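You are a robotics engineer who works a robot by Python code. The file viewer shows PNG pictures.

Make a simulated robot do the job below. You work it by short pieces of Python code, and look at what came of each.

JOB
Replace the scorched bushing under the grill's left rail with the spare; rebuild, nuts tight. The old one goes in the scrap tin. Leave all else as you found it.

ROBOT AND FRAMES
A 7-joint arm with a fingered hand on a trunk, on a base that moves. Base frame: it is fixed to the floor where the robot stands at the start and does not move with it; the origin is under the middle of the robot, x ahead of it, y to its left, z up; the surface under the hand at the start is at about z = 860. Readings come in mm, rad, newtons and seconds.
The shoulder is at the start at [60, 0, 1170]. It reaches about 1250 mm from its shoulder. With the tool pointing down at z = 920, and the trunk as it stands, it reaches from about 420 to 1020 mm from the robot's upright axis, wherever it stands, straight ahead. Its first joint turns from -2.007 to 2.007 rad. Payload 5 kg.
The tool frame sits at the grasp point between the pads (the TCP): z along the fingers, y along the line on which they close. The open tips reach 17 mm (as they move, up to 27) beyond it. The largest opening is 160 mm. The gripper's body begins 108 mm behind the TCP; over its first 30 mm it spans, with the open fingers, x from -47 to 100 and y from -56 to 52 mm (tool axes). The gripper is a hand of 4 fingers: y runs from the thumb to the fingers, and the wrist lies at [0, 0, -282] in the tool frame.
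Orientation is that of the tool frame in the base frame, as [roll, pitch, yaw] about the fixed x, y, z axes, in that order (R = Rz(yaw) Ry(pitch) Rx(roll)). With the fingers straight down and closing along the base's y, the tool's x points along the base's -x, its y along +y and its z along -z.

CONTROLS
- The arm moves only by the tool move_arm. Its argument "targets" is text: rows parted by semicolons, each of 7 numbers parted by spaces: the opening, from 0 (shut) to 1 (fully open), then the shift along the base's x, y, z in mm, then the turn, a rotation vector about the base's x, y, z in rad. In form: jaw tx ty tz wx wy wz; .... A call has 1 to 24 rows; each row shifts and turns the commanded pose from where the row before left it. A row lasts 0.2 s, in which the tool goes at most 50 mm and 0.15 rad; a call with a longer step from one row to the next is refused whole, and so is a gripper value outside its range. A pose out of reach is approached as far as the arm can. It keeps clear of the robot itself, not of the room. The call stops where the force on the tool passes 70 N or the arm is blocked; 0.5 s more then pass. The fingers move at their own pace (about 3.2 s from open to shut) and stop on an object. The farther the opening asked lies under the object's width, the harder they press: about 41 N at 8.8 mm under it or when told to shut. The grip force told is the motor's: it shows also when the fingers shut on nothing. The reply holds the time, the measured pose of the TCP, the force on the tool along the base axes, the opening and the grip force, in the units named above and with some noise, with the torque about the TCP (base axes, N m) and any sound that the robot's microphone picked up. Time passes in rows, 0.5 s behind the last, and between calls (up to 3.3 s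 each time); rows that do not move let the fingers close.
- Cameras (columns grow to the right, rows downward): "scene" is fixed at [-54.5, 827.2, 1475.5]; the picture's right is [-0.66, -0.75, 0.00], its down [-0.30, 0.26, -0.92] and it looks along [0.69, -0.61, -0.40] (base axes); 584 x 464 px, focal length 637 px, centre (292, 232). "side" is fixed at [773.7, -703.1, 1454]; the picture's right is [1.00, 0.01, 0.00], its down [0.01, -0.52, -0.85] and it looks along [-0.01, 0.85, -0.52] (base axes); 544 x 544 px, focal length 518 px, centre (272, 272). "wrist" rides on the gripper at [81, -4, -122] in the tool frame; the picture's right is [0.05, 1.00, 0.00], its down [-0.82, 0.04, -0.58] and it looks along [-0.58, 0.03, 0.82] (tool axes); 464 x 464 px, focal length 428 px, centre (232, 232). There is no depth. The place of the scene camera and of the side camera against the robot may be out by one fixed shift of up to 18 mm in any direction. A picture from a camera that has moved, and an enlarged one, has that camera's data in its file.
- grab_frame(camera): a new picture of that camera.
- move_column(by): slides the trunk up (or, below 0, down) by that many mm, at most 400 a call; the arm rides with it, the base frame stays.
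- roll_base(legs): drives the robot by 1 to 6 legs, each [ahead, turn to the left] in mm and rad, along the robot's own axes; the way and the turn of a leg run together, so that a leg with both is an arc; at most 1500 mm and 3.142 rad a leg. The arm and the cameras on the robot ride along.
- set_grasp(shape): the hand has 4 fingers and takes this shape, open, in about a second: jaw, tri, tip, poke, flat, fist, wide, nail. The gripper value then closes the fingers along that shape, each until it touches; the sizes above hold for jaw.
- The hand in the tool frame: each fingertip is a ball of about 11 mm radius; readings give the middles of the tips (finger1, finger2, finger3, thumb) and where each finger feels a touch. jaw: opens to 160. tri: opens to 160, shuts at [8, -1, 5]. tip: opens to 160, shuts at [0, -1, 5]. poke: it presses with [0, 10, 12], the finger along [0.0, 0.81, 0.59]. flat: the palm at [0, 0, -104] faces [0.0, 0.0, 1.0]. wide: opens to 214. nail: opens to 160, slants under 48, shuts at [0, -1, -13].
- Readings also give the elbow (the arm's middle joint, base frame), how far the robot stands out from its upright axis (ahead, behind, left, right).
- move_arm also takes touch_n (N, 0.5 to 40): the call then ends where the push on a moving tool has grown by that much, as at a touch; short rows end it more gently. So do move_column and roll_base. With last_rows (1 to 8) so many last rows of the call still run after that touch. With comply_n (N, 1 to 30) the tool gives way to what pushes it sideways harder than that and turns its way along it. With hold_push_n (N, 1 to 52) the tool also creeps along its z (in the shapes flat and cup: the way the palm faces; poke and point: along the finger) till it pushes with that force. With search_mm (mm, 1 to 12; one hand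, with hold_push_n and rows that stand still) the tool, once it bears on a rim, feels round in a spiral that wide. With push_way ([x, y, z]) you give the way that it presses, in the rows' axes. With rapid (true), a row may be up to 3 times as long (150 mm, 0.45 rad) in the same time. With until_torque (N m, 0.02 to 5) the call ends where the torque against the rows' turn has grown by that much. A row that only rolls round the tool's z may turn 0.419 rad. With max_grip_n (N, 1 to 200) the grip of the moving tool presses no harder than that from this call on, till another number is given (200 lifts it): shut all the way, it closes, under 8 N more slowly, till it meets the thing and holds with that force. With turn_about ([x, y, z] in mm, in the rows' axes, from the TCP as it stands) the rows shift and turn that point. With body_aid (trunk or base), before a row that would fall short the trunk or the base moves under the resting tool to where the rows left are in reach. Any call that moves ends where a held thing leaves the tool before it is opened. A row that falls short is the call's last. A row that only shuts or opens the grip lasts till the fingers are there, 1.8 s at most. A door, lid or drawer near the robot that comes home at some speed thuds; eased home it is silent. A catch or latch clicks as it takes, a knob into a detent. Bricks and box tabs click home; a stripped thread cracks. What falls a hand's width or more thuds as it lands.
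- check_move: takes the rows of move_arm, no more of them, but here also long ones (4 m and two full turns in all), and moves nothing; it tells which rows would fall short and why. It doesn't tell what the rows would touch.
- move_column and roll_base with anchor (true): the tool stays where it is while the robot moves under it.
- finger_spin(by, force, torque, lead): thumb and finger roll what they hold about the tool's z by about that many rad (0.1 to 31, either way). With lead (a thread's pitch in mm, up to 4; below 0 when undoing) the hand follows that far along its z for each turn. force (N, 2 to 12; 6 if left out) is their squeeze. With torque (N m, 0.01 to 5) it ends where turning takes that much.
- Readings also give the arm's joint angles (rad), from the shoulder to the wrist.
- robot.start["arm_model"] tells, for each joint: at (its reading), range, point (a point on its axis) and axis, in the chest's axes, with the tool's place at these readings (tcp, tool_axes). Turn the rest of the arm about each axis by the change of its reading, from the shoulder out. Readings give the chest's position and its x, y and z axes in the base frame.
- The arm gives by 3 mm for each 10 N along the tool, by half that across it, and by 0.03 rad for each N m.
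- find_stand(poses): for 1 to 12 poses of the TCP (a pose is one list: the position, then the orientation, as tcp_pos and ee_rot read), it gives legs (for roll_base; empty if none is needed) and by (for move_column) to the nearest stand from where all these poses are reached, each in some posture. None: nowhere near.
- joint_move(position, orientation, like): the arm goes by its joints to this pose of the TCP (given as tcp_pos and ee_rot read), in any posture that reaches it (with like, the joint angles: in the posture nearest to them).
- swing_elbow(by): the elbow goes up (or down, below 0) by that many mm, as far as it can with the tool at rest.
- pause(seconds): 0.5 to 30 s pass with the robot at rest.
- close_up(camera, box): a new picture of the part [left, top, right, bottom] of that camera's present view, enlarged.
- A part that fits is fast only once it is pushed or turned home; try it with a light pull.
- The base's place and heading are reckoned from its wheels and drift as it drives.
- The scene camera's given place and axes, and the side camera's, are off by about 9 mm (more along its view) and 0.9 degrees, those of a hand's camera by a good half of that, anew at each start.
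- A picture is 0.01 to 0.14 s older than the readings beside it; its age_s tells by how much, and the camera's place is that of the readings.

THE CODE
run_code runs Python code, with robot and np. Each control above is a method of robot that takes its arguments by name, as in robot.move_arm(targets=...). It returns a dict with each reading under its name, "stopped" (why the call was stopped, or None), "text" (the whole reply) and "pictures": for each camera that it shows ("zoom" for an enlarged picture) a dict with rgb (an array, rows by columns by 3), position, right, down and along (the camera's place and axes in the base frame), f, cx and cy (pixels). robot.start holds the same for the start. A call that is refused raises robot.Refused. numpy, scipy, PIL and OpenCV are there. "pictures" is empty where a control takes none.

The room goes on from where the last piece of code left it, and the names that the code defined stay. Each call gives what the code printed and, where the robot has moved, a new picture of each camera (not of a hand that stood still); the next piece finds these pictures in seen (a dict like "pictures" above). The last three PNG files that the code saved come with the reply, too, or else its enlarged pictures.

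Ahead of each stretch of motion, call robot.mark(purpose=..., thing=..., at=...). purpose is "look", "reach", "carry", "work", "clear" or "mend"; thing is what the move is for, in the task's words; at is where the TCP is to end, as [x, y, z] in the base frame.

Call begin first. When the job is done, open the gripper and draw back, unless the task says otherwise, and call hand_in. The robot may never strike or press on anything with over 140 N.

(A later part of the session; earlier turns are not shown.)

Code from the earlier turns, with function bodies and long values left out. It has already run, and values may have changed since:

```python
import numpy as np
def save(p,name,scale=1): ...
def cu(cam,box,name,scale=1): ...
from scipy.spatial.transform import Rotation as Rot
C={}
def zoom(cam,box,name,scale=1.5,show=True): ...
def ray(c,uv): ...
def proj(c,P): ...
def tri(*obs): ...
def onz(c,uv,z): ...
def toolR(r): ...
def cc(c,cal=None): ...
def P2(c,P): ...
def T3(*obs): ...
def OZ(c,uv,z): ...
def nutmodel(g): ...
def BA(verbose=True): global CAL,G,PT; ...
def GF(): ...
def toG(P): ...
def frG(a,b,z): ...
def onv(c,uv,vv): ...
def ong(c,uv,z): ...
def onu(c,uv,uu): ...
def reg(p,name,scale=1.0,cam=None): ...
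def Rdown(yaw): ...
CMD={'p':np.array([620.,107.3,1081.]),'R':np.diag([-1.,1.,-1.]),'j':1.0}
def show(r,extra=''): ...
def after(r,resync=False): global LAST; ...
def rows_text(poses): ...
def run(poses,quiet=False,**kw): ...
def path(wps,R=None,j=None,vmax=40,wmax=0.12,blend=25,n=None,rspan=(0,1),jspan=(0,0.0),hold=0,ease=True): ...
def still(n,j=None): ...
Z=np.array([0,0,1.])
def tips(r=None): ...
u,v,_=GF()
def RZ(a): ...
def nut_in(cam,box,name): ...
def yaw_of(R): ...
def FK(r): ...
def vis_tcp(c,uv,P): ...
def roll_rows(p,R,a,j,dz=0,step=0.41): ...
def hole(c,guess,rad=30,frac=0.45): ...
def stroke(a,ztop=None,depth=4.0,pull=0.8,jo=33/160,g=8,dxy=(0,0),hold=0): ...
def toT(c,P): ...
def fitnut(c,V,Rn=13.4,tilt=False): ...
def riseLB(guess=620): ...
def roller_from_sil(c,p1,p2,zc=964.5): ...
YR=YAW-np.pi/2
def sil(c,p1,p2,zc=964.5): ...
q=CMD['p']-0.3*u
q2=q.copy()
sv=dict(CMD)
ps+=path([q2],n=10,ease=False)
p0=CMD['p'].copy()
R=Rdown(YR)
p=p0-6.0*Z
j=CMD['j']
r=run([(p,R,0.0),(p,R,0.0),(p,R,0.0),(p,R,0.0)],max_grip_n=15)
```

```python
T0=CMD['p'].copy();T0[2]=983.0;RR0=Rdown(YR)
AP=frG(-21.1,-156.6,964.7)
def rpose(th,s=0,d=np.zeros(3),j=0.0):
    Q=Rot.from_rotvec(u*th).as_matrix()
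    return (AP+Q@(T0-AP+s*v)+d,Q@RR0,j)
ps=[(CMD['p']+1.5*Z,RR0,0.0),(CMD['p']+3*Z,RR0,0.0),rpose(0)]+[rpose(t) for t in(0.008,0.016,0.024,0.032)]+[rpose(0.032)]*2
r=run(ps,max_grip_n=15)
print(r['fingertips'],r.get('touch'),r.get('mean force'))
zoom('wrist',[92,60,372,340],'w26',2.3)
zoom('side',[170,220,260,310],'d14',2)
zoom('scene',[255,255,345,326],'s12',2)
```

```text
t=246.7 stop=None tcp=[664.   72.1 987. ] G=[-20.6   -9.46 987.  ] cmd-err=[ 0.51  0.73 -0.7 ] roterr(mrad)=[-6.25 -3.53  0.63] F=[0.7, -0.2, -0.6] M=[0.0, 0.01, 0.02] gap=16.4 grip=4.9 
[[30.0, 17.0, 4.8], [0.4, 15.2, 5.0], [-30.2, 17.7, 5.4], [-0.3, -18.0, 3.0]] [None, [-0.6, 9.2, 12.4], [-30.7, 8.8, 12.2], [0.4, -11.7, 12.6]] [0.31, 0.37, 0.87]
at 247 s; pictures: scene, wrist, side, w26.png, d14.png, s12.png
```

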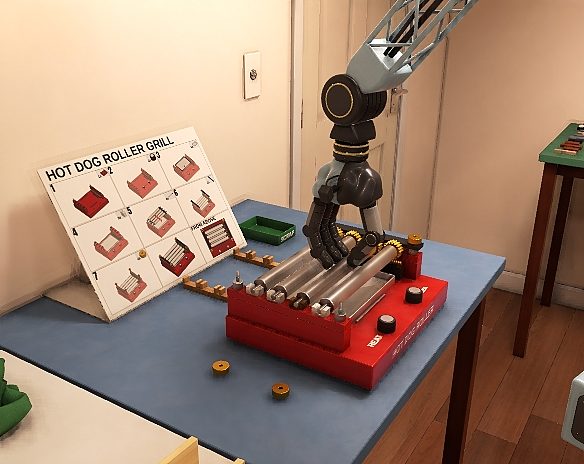

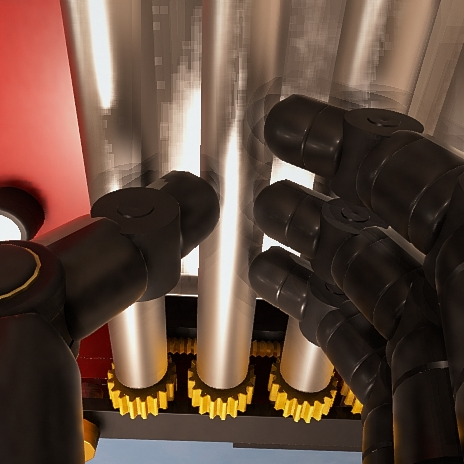

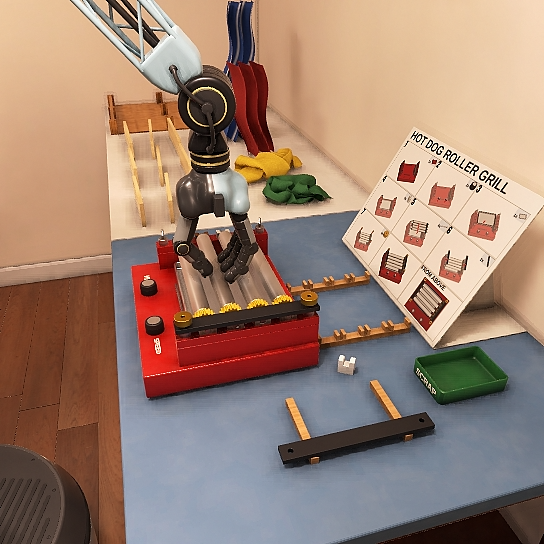

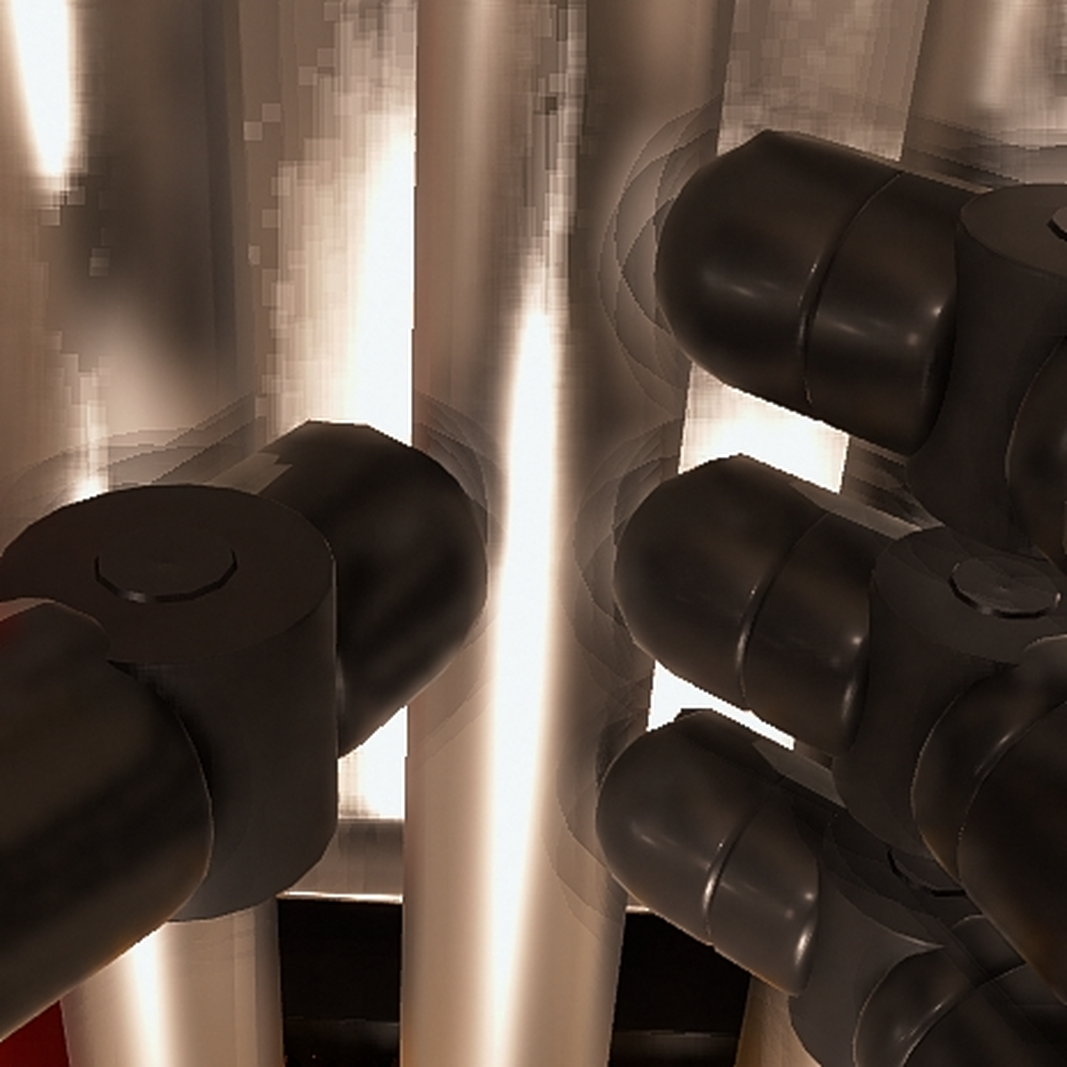

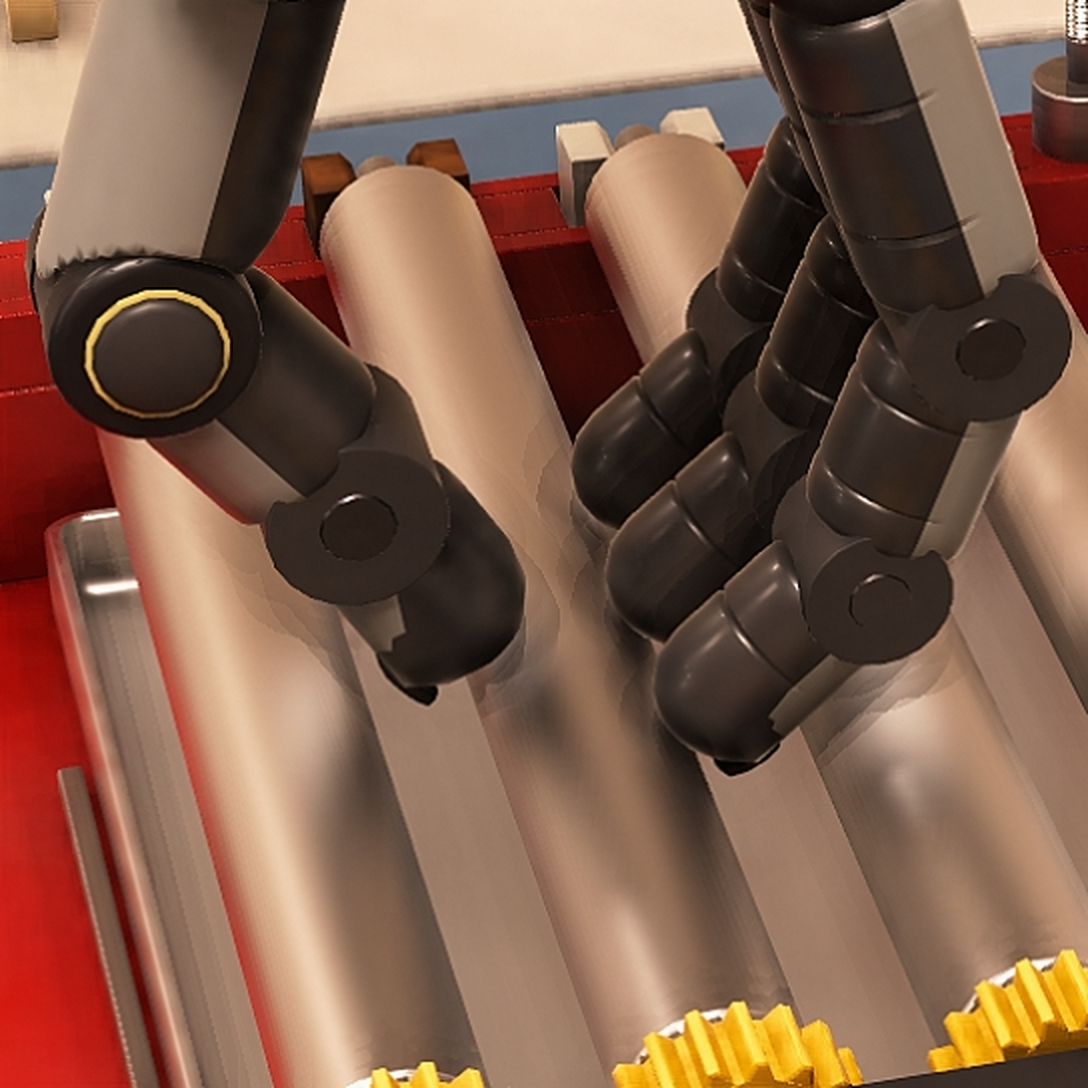

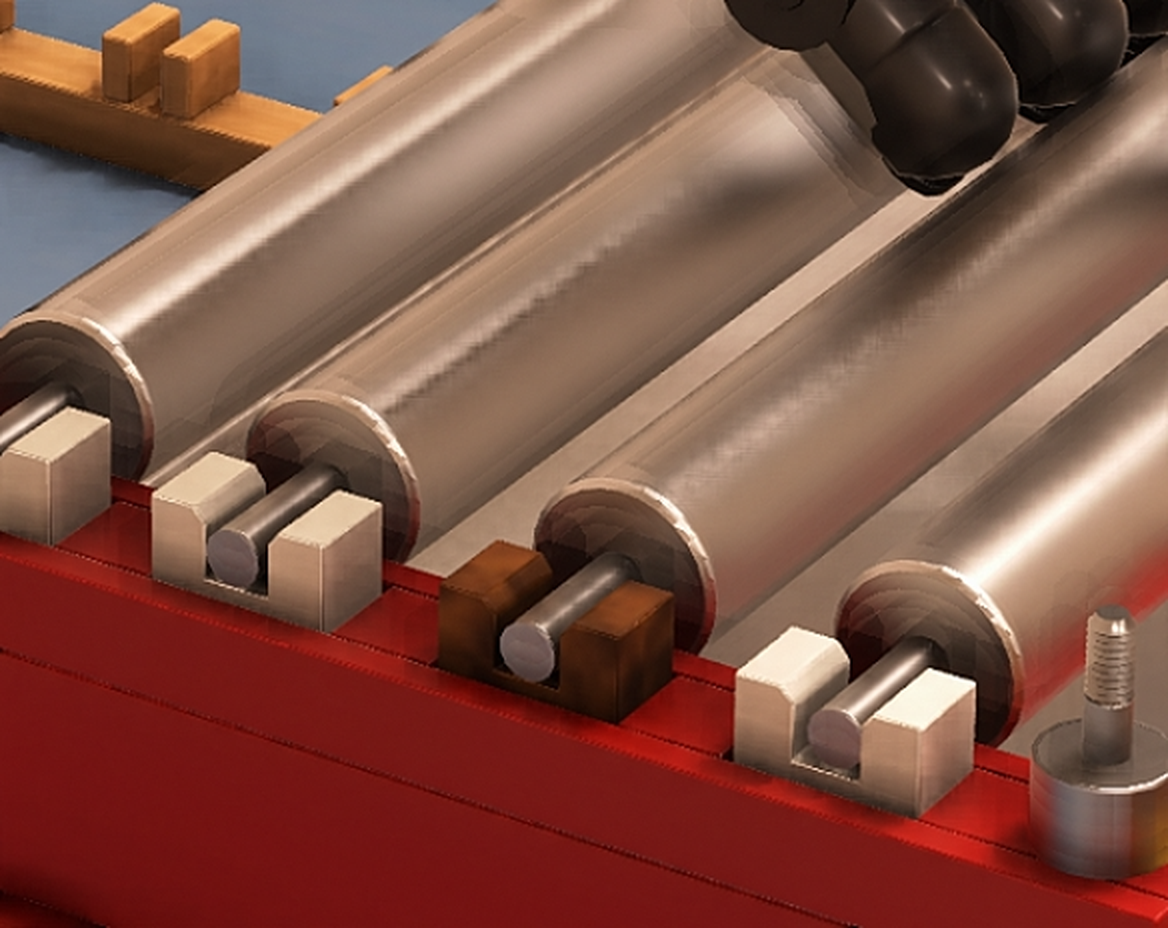

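```python
tgt=frG(-20.4,92,983)
robot.mark(purpose='mend',thing="roller over the scorched bushing",at=tgt.round(1).tolist())
off=T0-frG(-21.1+1.0,-8.5,983);off[2]=0;print('cmd offset',off)
p=CMD['p'].copy();b=tgt+off+8*Z
ps=path([p+5*Z+15*v,b],R=RR0,j=19/160,vmax=25,blend=10)
sv=dict(CMD);CMD['p']=b;CMD['R']=RR0;CMD['j']=19/160
ps+=path([b-12.5*Z],n=6,ease=False,hold=2);CMD.update(sv)
r=run(ps,max_grip_n=200)
print(r['fingertips'],r.get('touch'),r.get('mean force'))
r=run(still(4,12.5/160))
print(r['fingertips'],r.get('touch'),r.get('mean force'))
zoom('wrist',[92,60,372,340],'w26',2.3)
```

```text
cmd offset [-0.9  -1.16  0.  ]
t=249.6 stop=None tcp=[633.6 169.2 981.6] G=[-21.91  92.28 981.6 ] cmd-err=[-0.62  1.    3.1 ] roterr(mrad)=[ 3.43 -7.94  1.67] F=[1.4, -0.5, 12.6] M=[0.06, -0.03, -0.01] gap=19.0 grip=0.1 
[[30.6, 18.9, 6.6], [-0.4, 20.1, 6.2], [-29.6, 20.3, 6.4], [-0.5, -21.3, 3.7]] [[29.8, 22.4, 8.7], [0.0, 21.6, 9.4], [-30.5, 20.9, 9.9], [0.3, -24.1, 9.1]] [0.43, -0.33, 12.17]
t=251.1 stop=None tcp=[633.3 169.2 981.3] G=[-22.2   92.37 981.3 ] cmd-err=[-0.92  1.    2.8 ] roterr(mrad)=[ 2.46 -8.23 -0.32] F=[1.7, 0.1, 11.4] M=[-0.01, -0.07, -0.04] gap=18.9 grip=4.9 
[[30.6, 18.9, 6.6], [0.3, 18.5, 5.4], [-30.2, 18.9, 6.0], [-0.4, -20.4, 2.1]] [[30.4, 18.3, 8.4], [-0.1, 17.0, 9.6], [-30.1, 19.1, 8.6], [0.2, -16.5, 8.5]] [1.58, -0.55, 11.74]
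at 251 s; pictures: scene, wrist, side, w26.png
```

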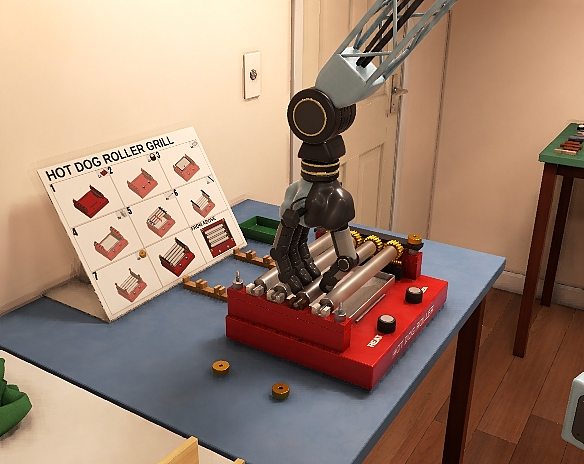

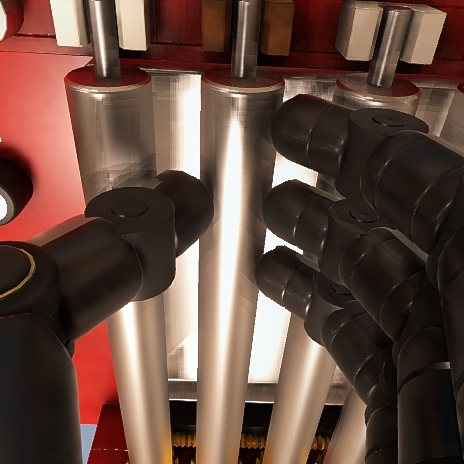

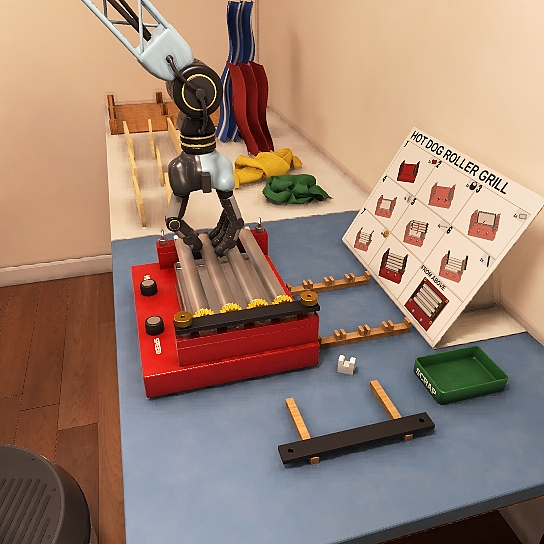

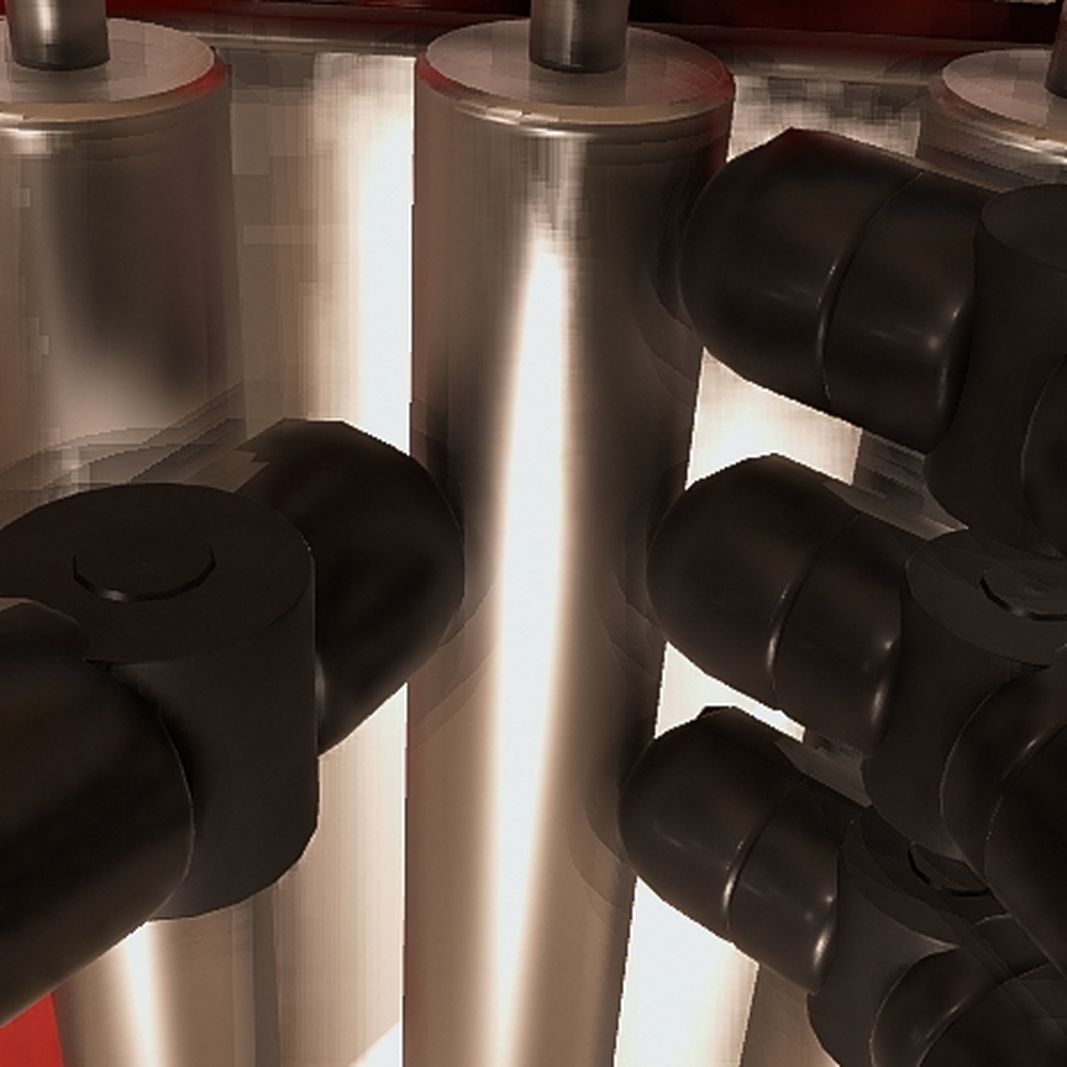

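```python
robot.mark(purpose='work',thing="roller over the scorched bushing",at=frG(-21.1,92,1000).round(1).tolist())
T0=CMD['p'].copy();T0[2]=981.8;J=CMD['j']
r=run([(CMD['p']+1.6*Z,RR0,J),rpose(0,j=J),rpose(0.005,j=J),rpose(0.005,j=J),rpose(0.005,j=J)])
print(r['fingertips'],r.get('touch'),r.get('mean force'))
r=run([rpose(t,j=J) for t in(0.010,0.015,0.02,0.02,0.02)])
print(r['fingertips'],r.get('touch'),r.get('mean force'))
zoom('wrist',[92,0,372,280],'w26',2.3)
zoom('scene',[255,255,345,326],'s12',2)
```

```text
t=252.1 stop=None tcp=[633.4 169.1 982. ] G=[-22.13  92.24 982.  ] cmd-err=[-0.85  0.98 -1.04] roterr(mrad)=[-3.19 -6.79  0.66] F=[0.4, 0.3, 2.1] M=[0.0, -0.02, 0.01] gap=18.9 grip=4.5 
[[30.6, 18.9, 6.6], [0.3, 18.5, 5.4], [-30.2, 18.9, 6.0], [0.7, -21.2, 3.5]] [[30.1, 12.0, 11.5], [0.1, 12.4, 10.8], [-29.7, 12.0, 10.9], [-0.7, -13.6, 10.2]] [0.6, 0.61, 2.58]
t=253.5 stop=None tcp=[631.8 168.9 985. ] G=[-23.72  92.51 985.  ] cmd-err=[-2.54  1.07 -1.75] roterr(mrad)=[-5.82  2.01 -1.26] F=[-0.4, -1.0, 0.6] M=[0.06, 0.03, -0.05] gap=18.2 grip=4.7 
[[30.5, 18.1, 6.0], [-0.3, 17.7, 6.1], [-29.6, 18.4, 5.2], [-0.1, -18.5, 3.2]] [[30.3, 9.7, 12.0], [0.1, 10.1, 10.5], [-29.7, 11.0, 9.9], [-0.2, -10.1, 9.8]] [0.14, 0.02, 1.21]
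at 254 s; pictures: scene, wrist, side, w26.png, s12.png
```

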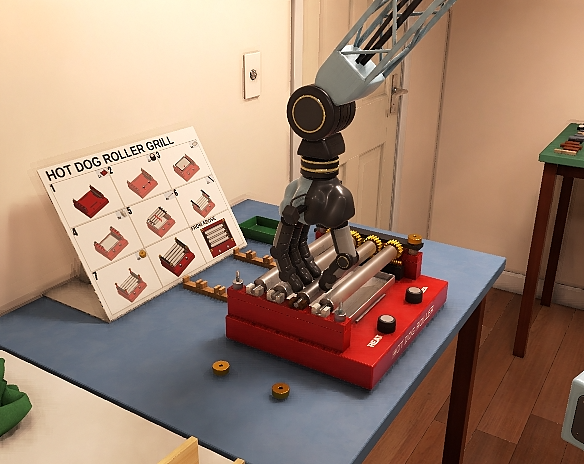

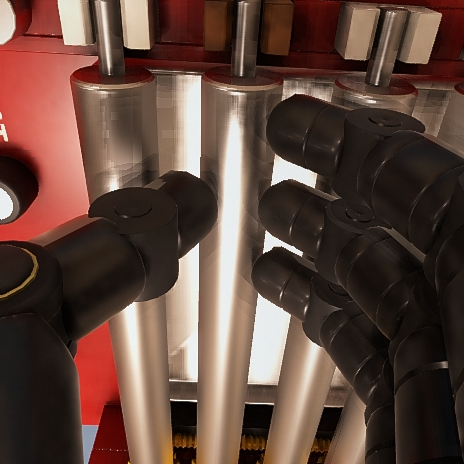

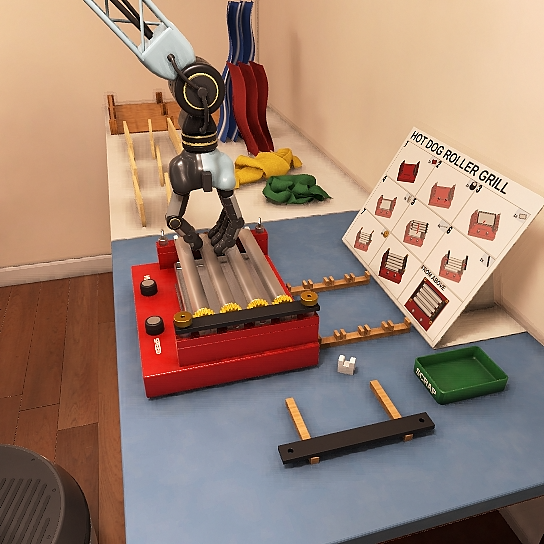

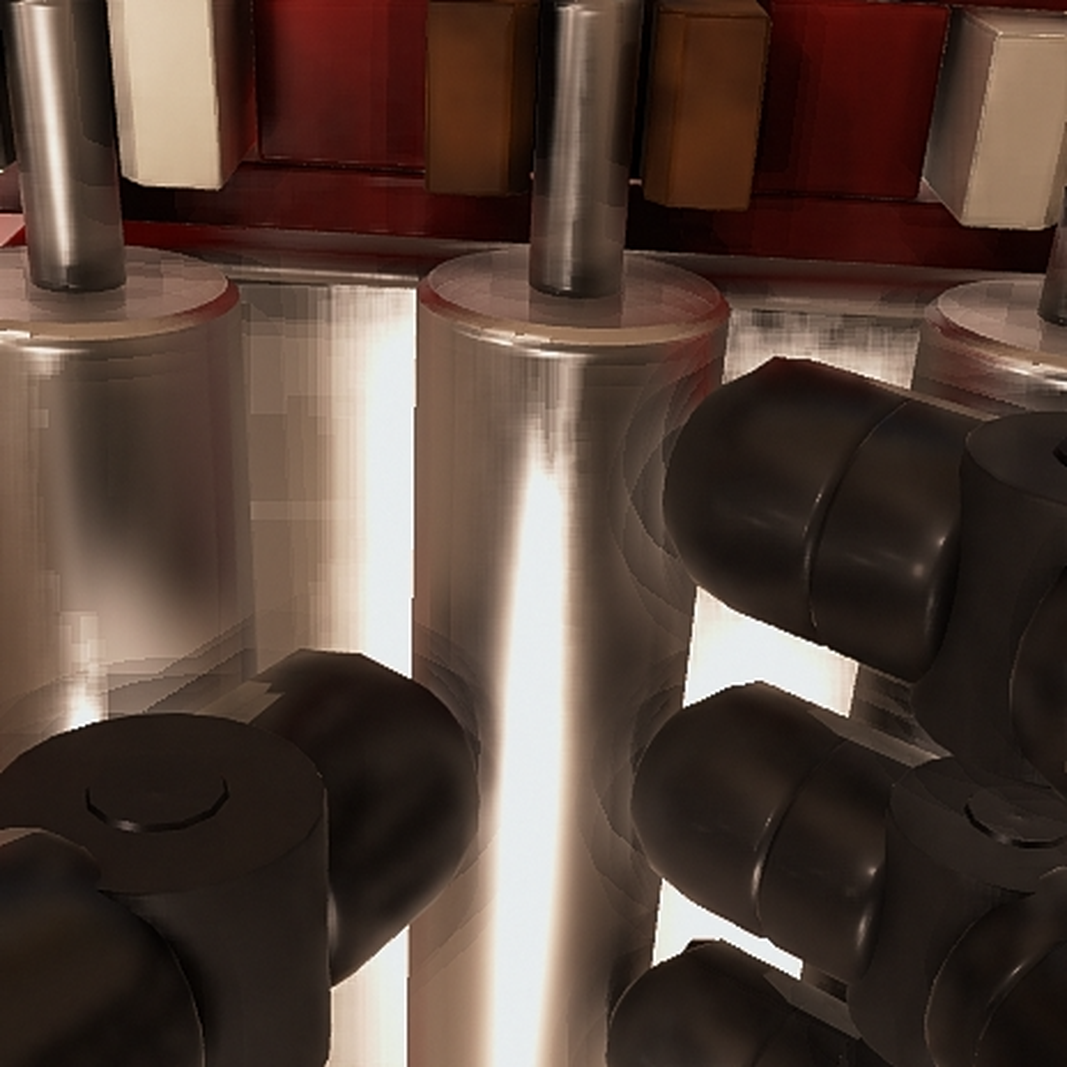

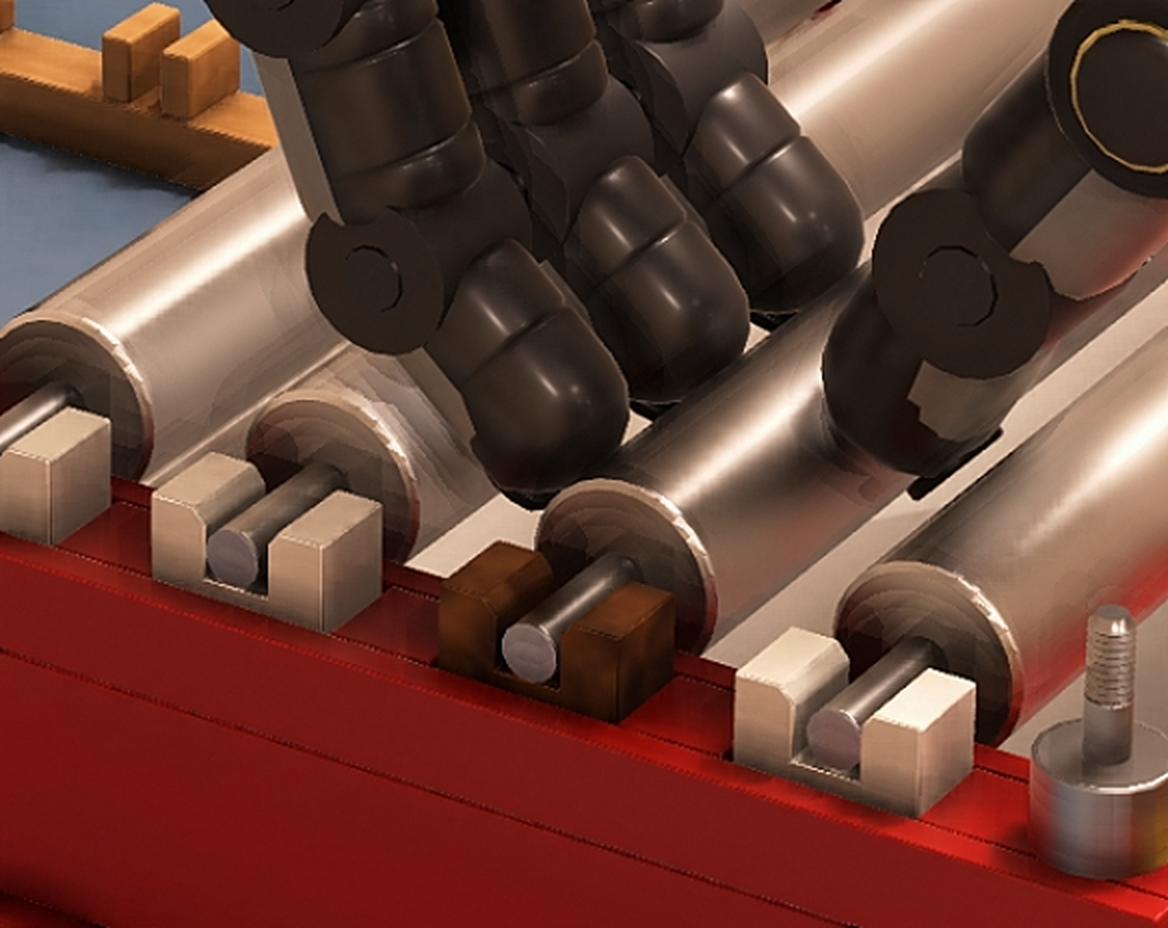

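```python
ALPHA=np.radians(30)
def Rlean(al): return Rot.from_rotvec(-v*al).as_matrix()@Rdown(YR)
RL=Rlean(ALPHA);print('tool z in grill axes',RL[:,2]@u,RL[:,2]@v,RL[2,2],'y',RL[:,1]@u,RL[2,1])
def grip_tcp(uu,vv,zz,R): return frG(uu,vv,zz)-R@np.array([0,0,5.0])
g1=grip_tcp(-63.3,-10,964.6,RL)+0.6*Z
pre=g1-26*RL[:,2]
robot.mark(purpose='reach',thing="front roller",at=g1.round(1).tolist())
p=CMD['p'].copy()
ps=[(p,CMD['R'],24/160)]
ps+=path([p+30*Z,g1-55*RL[:,2],pre],R=RL,j=34/160,vmax=22,wmax=0.09,blend=25,rspan=(0.1,0.75),jspan=(0.1,0.3),hold=1)
ps=[(q,S,max(j,24/160)) for q,S,j in ps]
print(len(ps),[toG(q[0]).round(0).tolist() for q in ps])
print(robot.check_move(targets=rows_text(ps))['text'])
```

```text
tool z in grill axes 0.5 -4.046908860406273e-17 -0.8660254037844387 y 0.8660254037844387 0.5
13 [[-22.0, 91.0, 987.0], [-22.0, 91.0, 994.0], [-22.0, 90.0, 1008.0], [-31.0, 77.0, 1016.0], [-42.0, 62.0, 1017.0], [-52.0, 48.0, 1017.0], [-63.0, 33.0, 1017.0], [-73.0, 18.0, 1017.0], [-83.0, 3.0, 1017.0], [-88.0, -10.0, 1008.0], [-82.0, -10.0, 997.0], [-79.0, -10.0, 992.0], [-79.0, -10.0, 992.0]]
every row is in reach
fingertips at the last pose, as now bent (base frame): [[617.0, 90.0, 994.0], [625.0, 62.0, 994.0], [634.0, 33.0, 995.0], [593.0, 52.0, 978.0]]
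at 254 s; pictures: scene, wrist, side
```

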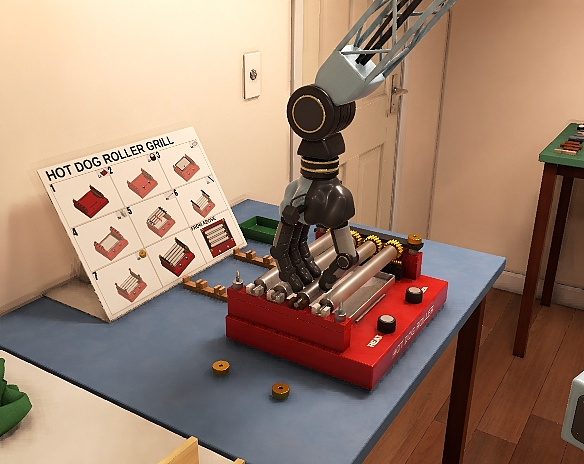

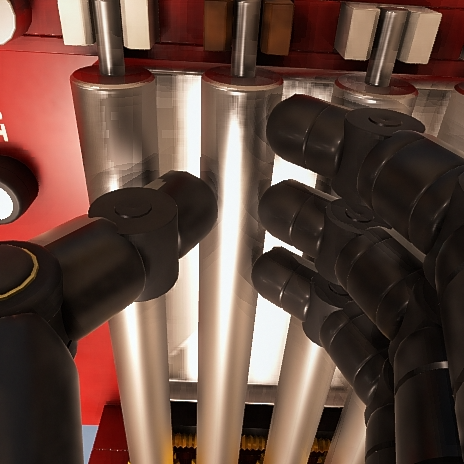

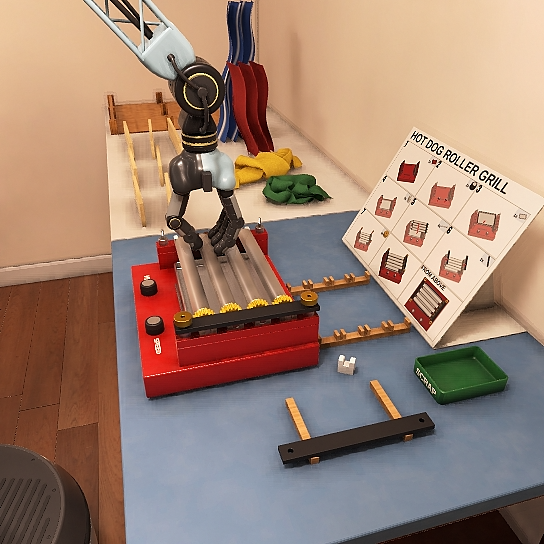

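```python
r=run(ps,max_grip_n=25)
print(r['fingertips'],r['joint angles'],r['elbow'],toG(tips()))
zoom('wrist',[0,0,464,464],'w27',2)
zoom('side',[130,215,250,335],'d15',2)
```

```text
t=258.1 stop=None tcp=[608.4  54.3 990.3] G=[-78.97 -10.59 990.3 ] cmd-err=[ 0.01 -0.61 -1.75] roterr(mrad)=[-3.74  2.02  0.67] F=[-0.2, 0.4, -1.0] M=[-0.03, -0.01, 0.02] gap=33.9 grip=0.1 
[[30.6, 27.2, 5.9], [-0.6, 27.0, 5.3], [-29.6, 27.6, 6.9], [-0.2, -29.0, 3.3]] [0.372, 0.316, 0.45, 2.428, 0.086, -0.08, -0.356] [244.9, -51.5, 1631.8] [[ -52.46   20.06  998.62]
 [ -52.91  -11.14  999.13]
 [ -51.57  -40.14  998.13]
 [-102.48  -10.85  973.01]]
at 258 s; pictures: scene, wrist, side, w27.png, d15.png
```

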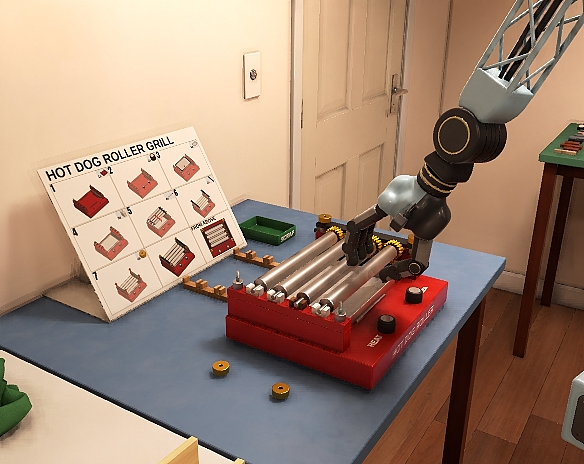

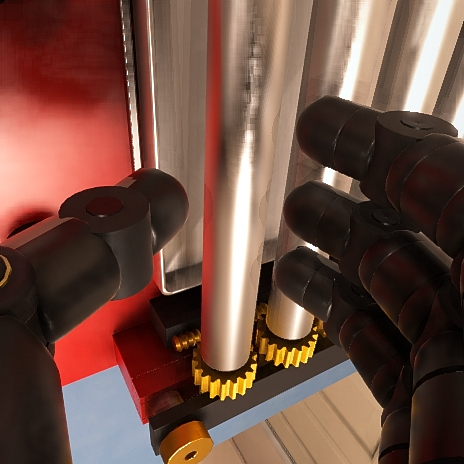

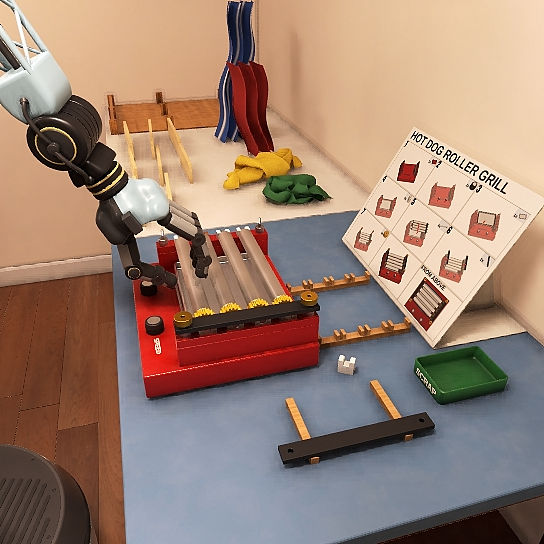

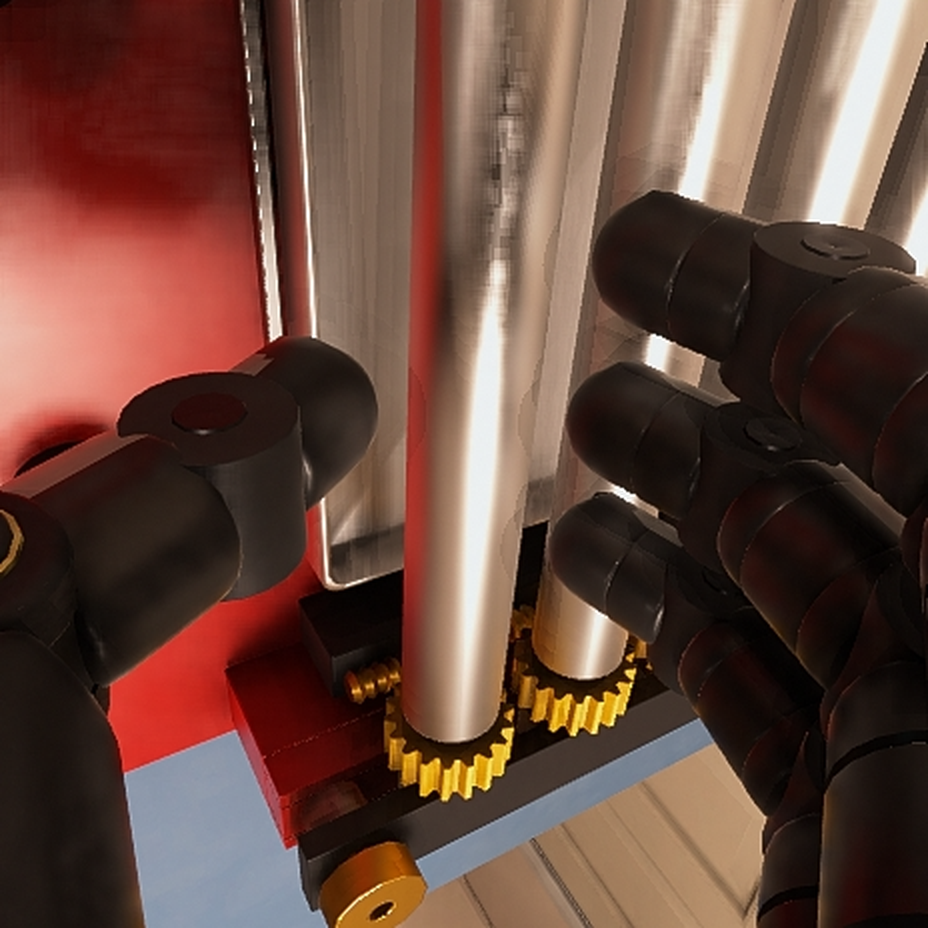

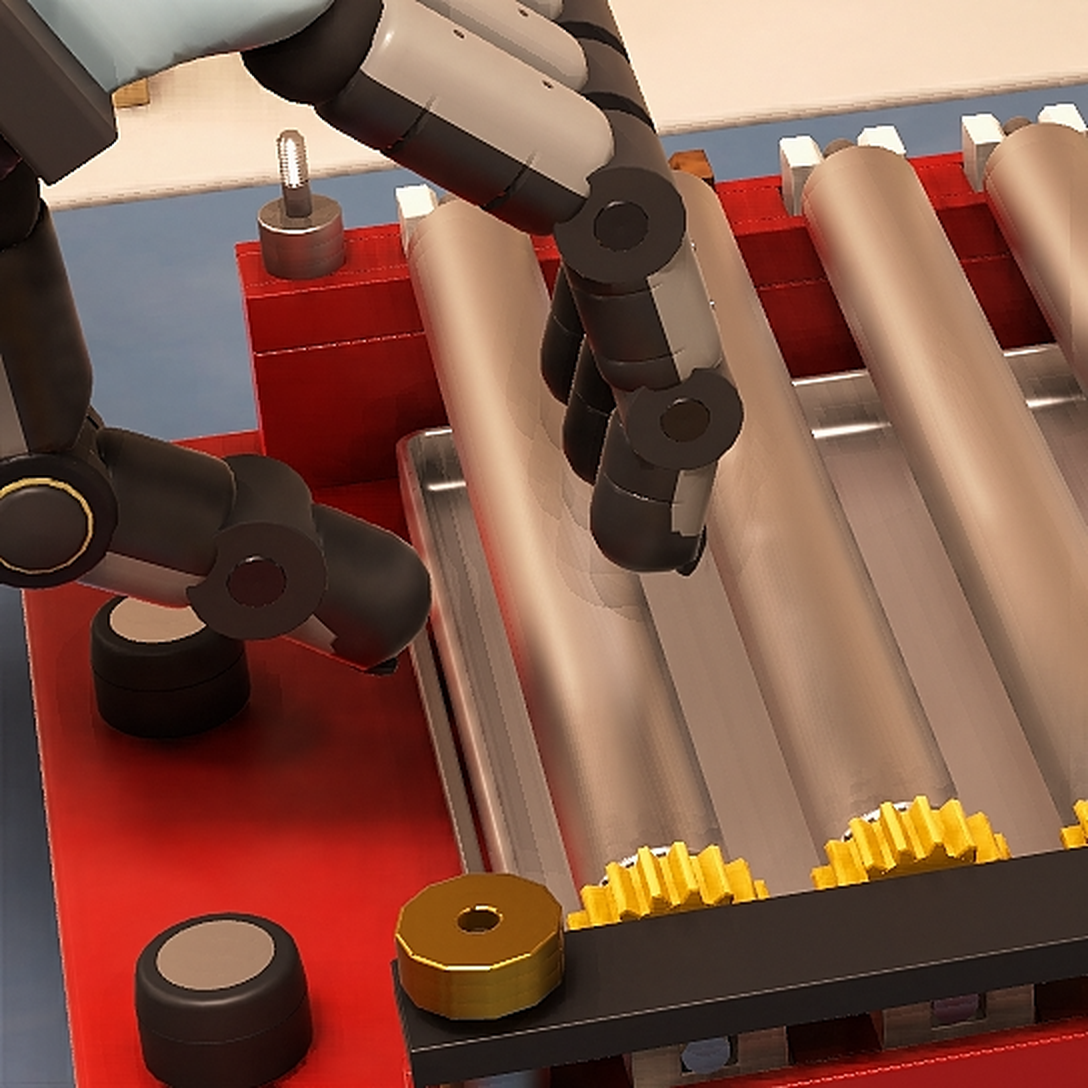

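```python
a=sil('w27',(415,50),(571,50));b=sil('w27',(403,600),(513,600));print(a,b,toG(C['w27']['t']))
for s_ in(a,b): print(toT('w27',frG(s_[0],s_[1],964.5)))
print('RF',ong('w27',(383,910),993.45))
r=run(path([g1+1.0*Z],n=7,ease=False,j=32/160),touch_n=4)
print(r['fingertips'],r.get('touch'),toG(tips()))
zoom('wrist',[0,0,464,464],'w27',2)
```

```text
[-63.21  44.2   12.65] [-62.03 -81.15  13.6 ] [-77.49 -10.97 989.96]
[55.25 -0.16 29.03]
[-70.1    0.57  29.97]
RF [ -95.95 -150.8   993.45]
t=260.4 stop=stopped in row 7: the force on the tool changed by as much as was asked; the commanded pose now lies on the row's line, as far along as the tool got tcp=[619.8  58.4 969.1] G=[-66.87  -9.92 969.1 ] cmd-err=[-1.05 -0.23 -1.43] roterr(mrad)=[-3.16  0.11 -0.32] F=[-0.4, -0.3, 2.0] M=[0.02, -0.03, 0.01] gap=31.4 grip=0.0 
[[29.2, 26.1, 6.0], [-0.3, 26.2, 5.8], [-30.3, 26.8, 5.7], [0.1, -27.7, 3.5]] [[30.0, 31.8, 14.8], None, None, None] [[-41.25  19.29 976.84]
 [-41.27 -10.21 977.15]
 [-40.81 -40.21 977.63]
 [-89.13  -9.87 952.24]]
at 260 s; pictures: scene, wrist, side, w27.png
```

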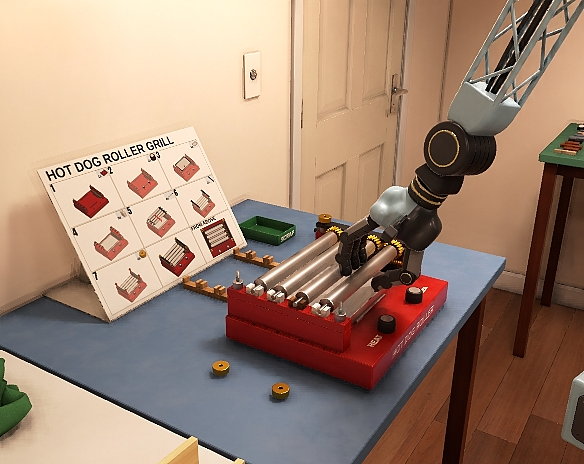

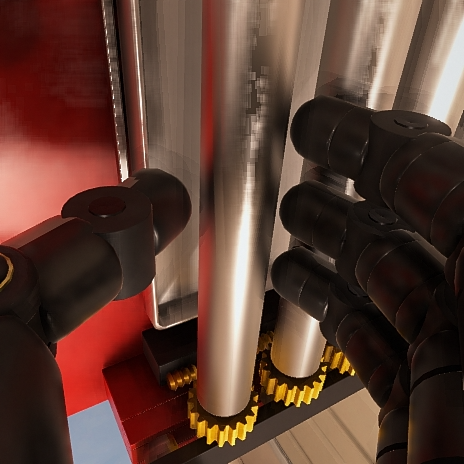

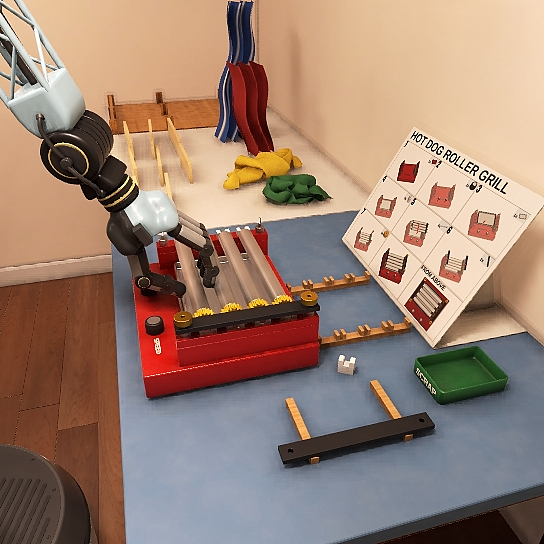

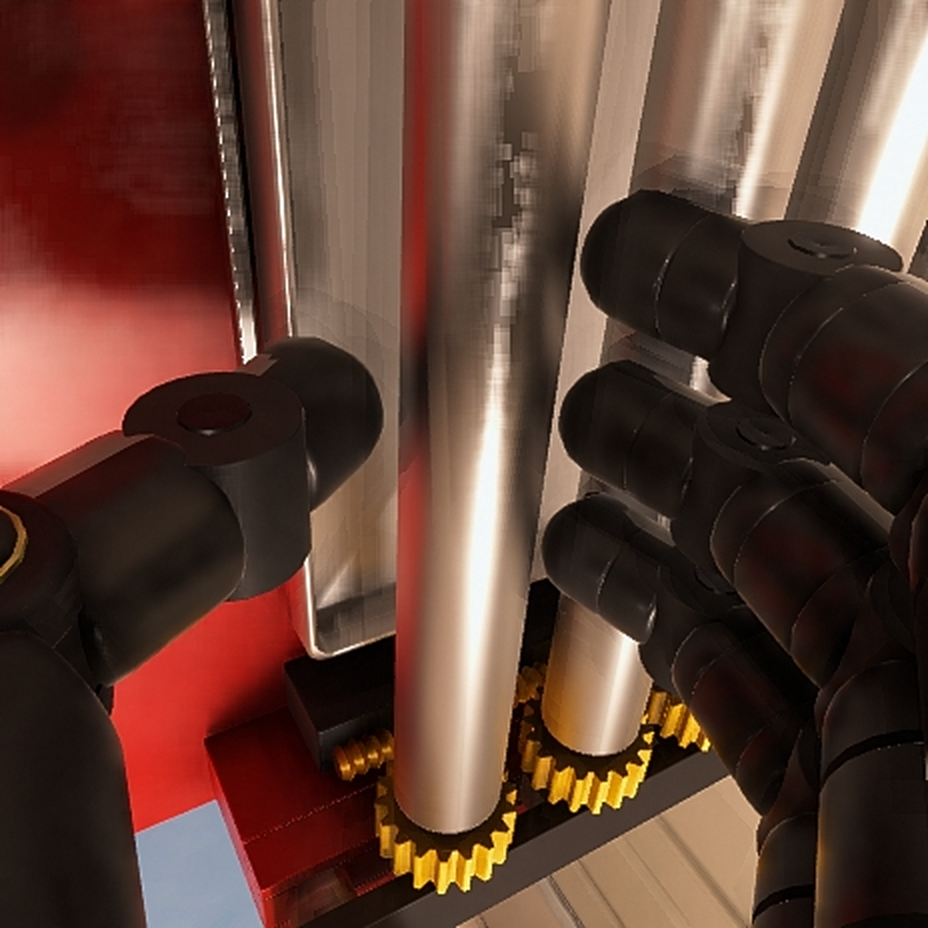

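```python
CMD['R']=RL
p=CMD['p']+0.5*RL[:,1]
r=run([(p,RL,0.0)]*5,max_grip_n=25)
print(r['fingertips'],r.get('touch'),r.get('mean force'))
zoom('wrist',[0,0,464,464],'wR1seat',2,show=False)
zoom('wrist',[160,350,274,464],'wR1gear',2,show=False)
T0=CMD['p'].copy();RR0=RL;AP=frG(-63.3,-158,964.7)
robot.mark(purpose='work',thing="front roller",at=rpose(0.075,25)[0].round(1).tolist())
r=run([rpose(t) for t in(0.008,0.016,0.024,0.032,0.04,0.04,0.04)],touch_n=10)
print(r['fingertips'],r.get('touch'),r.get('mean force'))
zoom('scene',[270,255,360,326],'s12',2)
zoom('side',[165,285,235,355],'d16',2)
```

```text
t=262.1 stop=None tcp=[620.6  60.8 970. ] G=[-65.42  -7.85 970.  ] cmd-err=[0.39 2.28 0.65] roterr(mrad)=[-6.22  3.37 -0.33] F=[0.6, -0.2, 0.3] M=[0.0, 0.02, -0.01] gap=23.3 grip=25.2 
[[30.1, 19.8, 6.8], [0.2, 20.5, 5.6], [-30.0, 20.7, 5.8], [0.5, -23.8, 3.3]] [[30.0, 13.0, 4.6], [0.1, 12.8, 5.5], [-30.9, 13.7, 7.0], [0.7, -13.5, 3.2]] [0.01, -0.22, 0.05]
t=263.7 stop=None tcp=[620.4  59.5 975.4] G=[-65.98  -9.04 975.4 ] cmd-err=[0.1  1.27 0.13] roterr(mrad)=[-2.98 -4.01 -1.43] F=[-0.1, 0.6, -2.3] M=[-0.01, -0.02, 0.02] gap=23.2 grip=24.8 
[[30.1, 19.8, 6.8], [0.2, 20.5, 5.6], [-30.0, 20.7, 5.8], [0.5, -23.8, 3.3]] [[29.4, 13.2, 4.9], [-0.1, 12.9, 5.3], [-29.6, 12.6, 6.5], [0.1, -13.8, 3.4]] [0.25, 0.23, -2.0]
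at 264 s; pictures: scene, wrist, side, s12.png, d16.png
```

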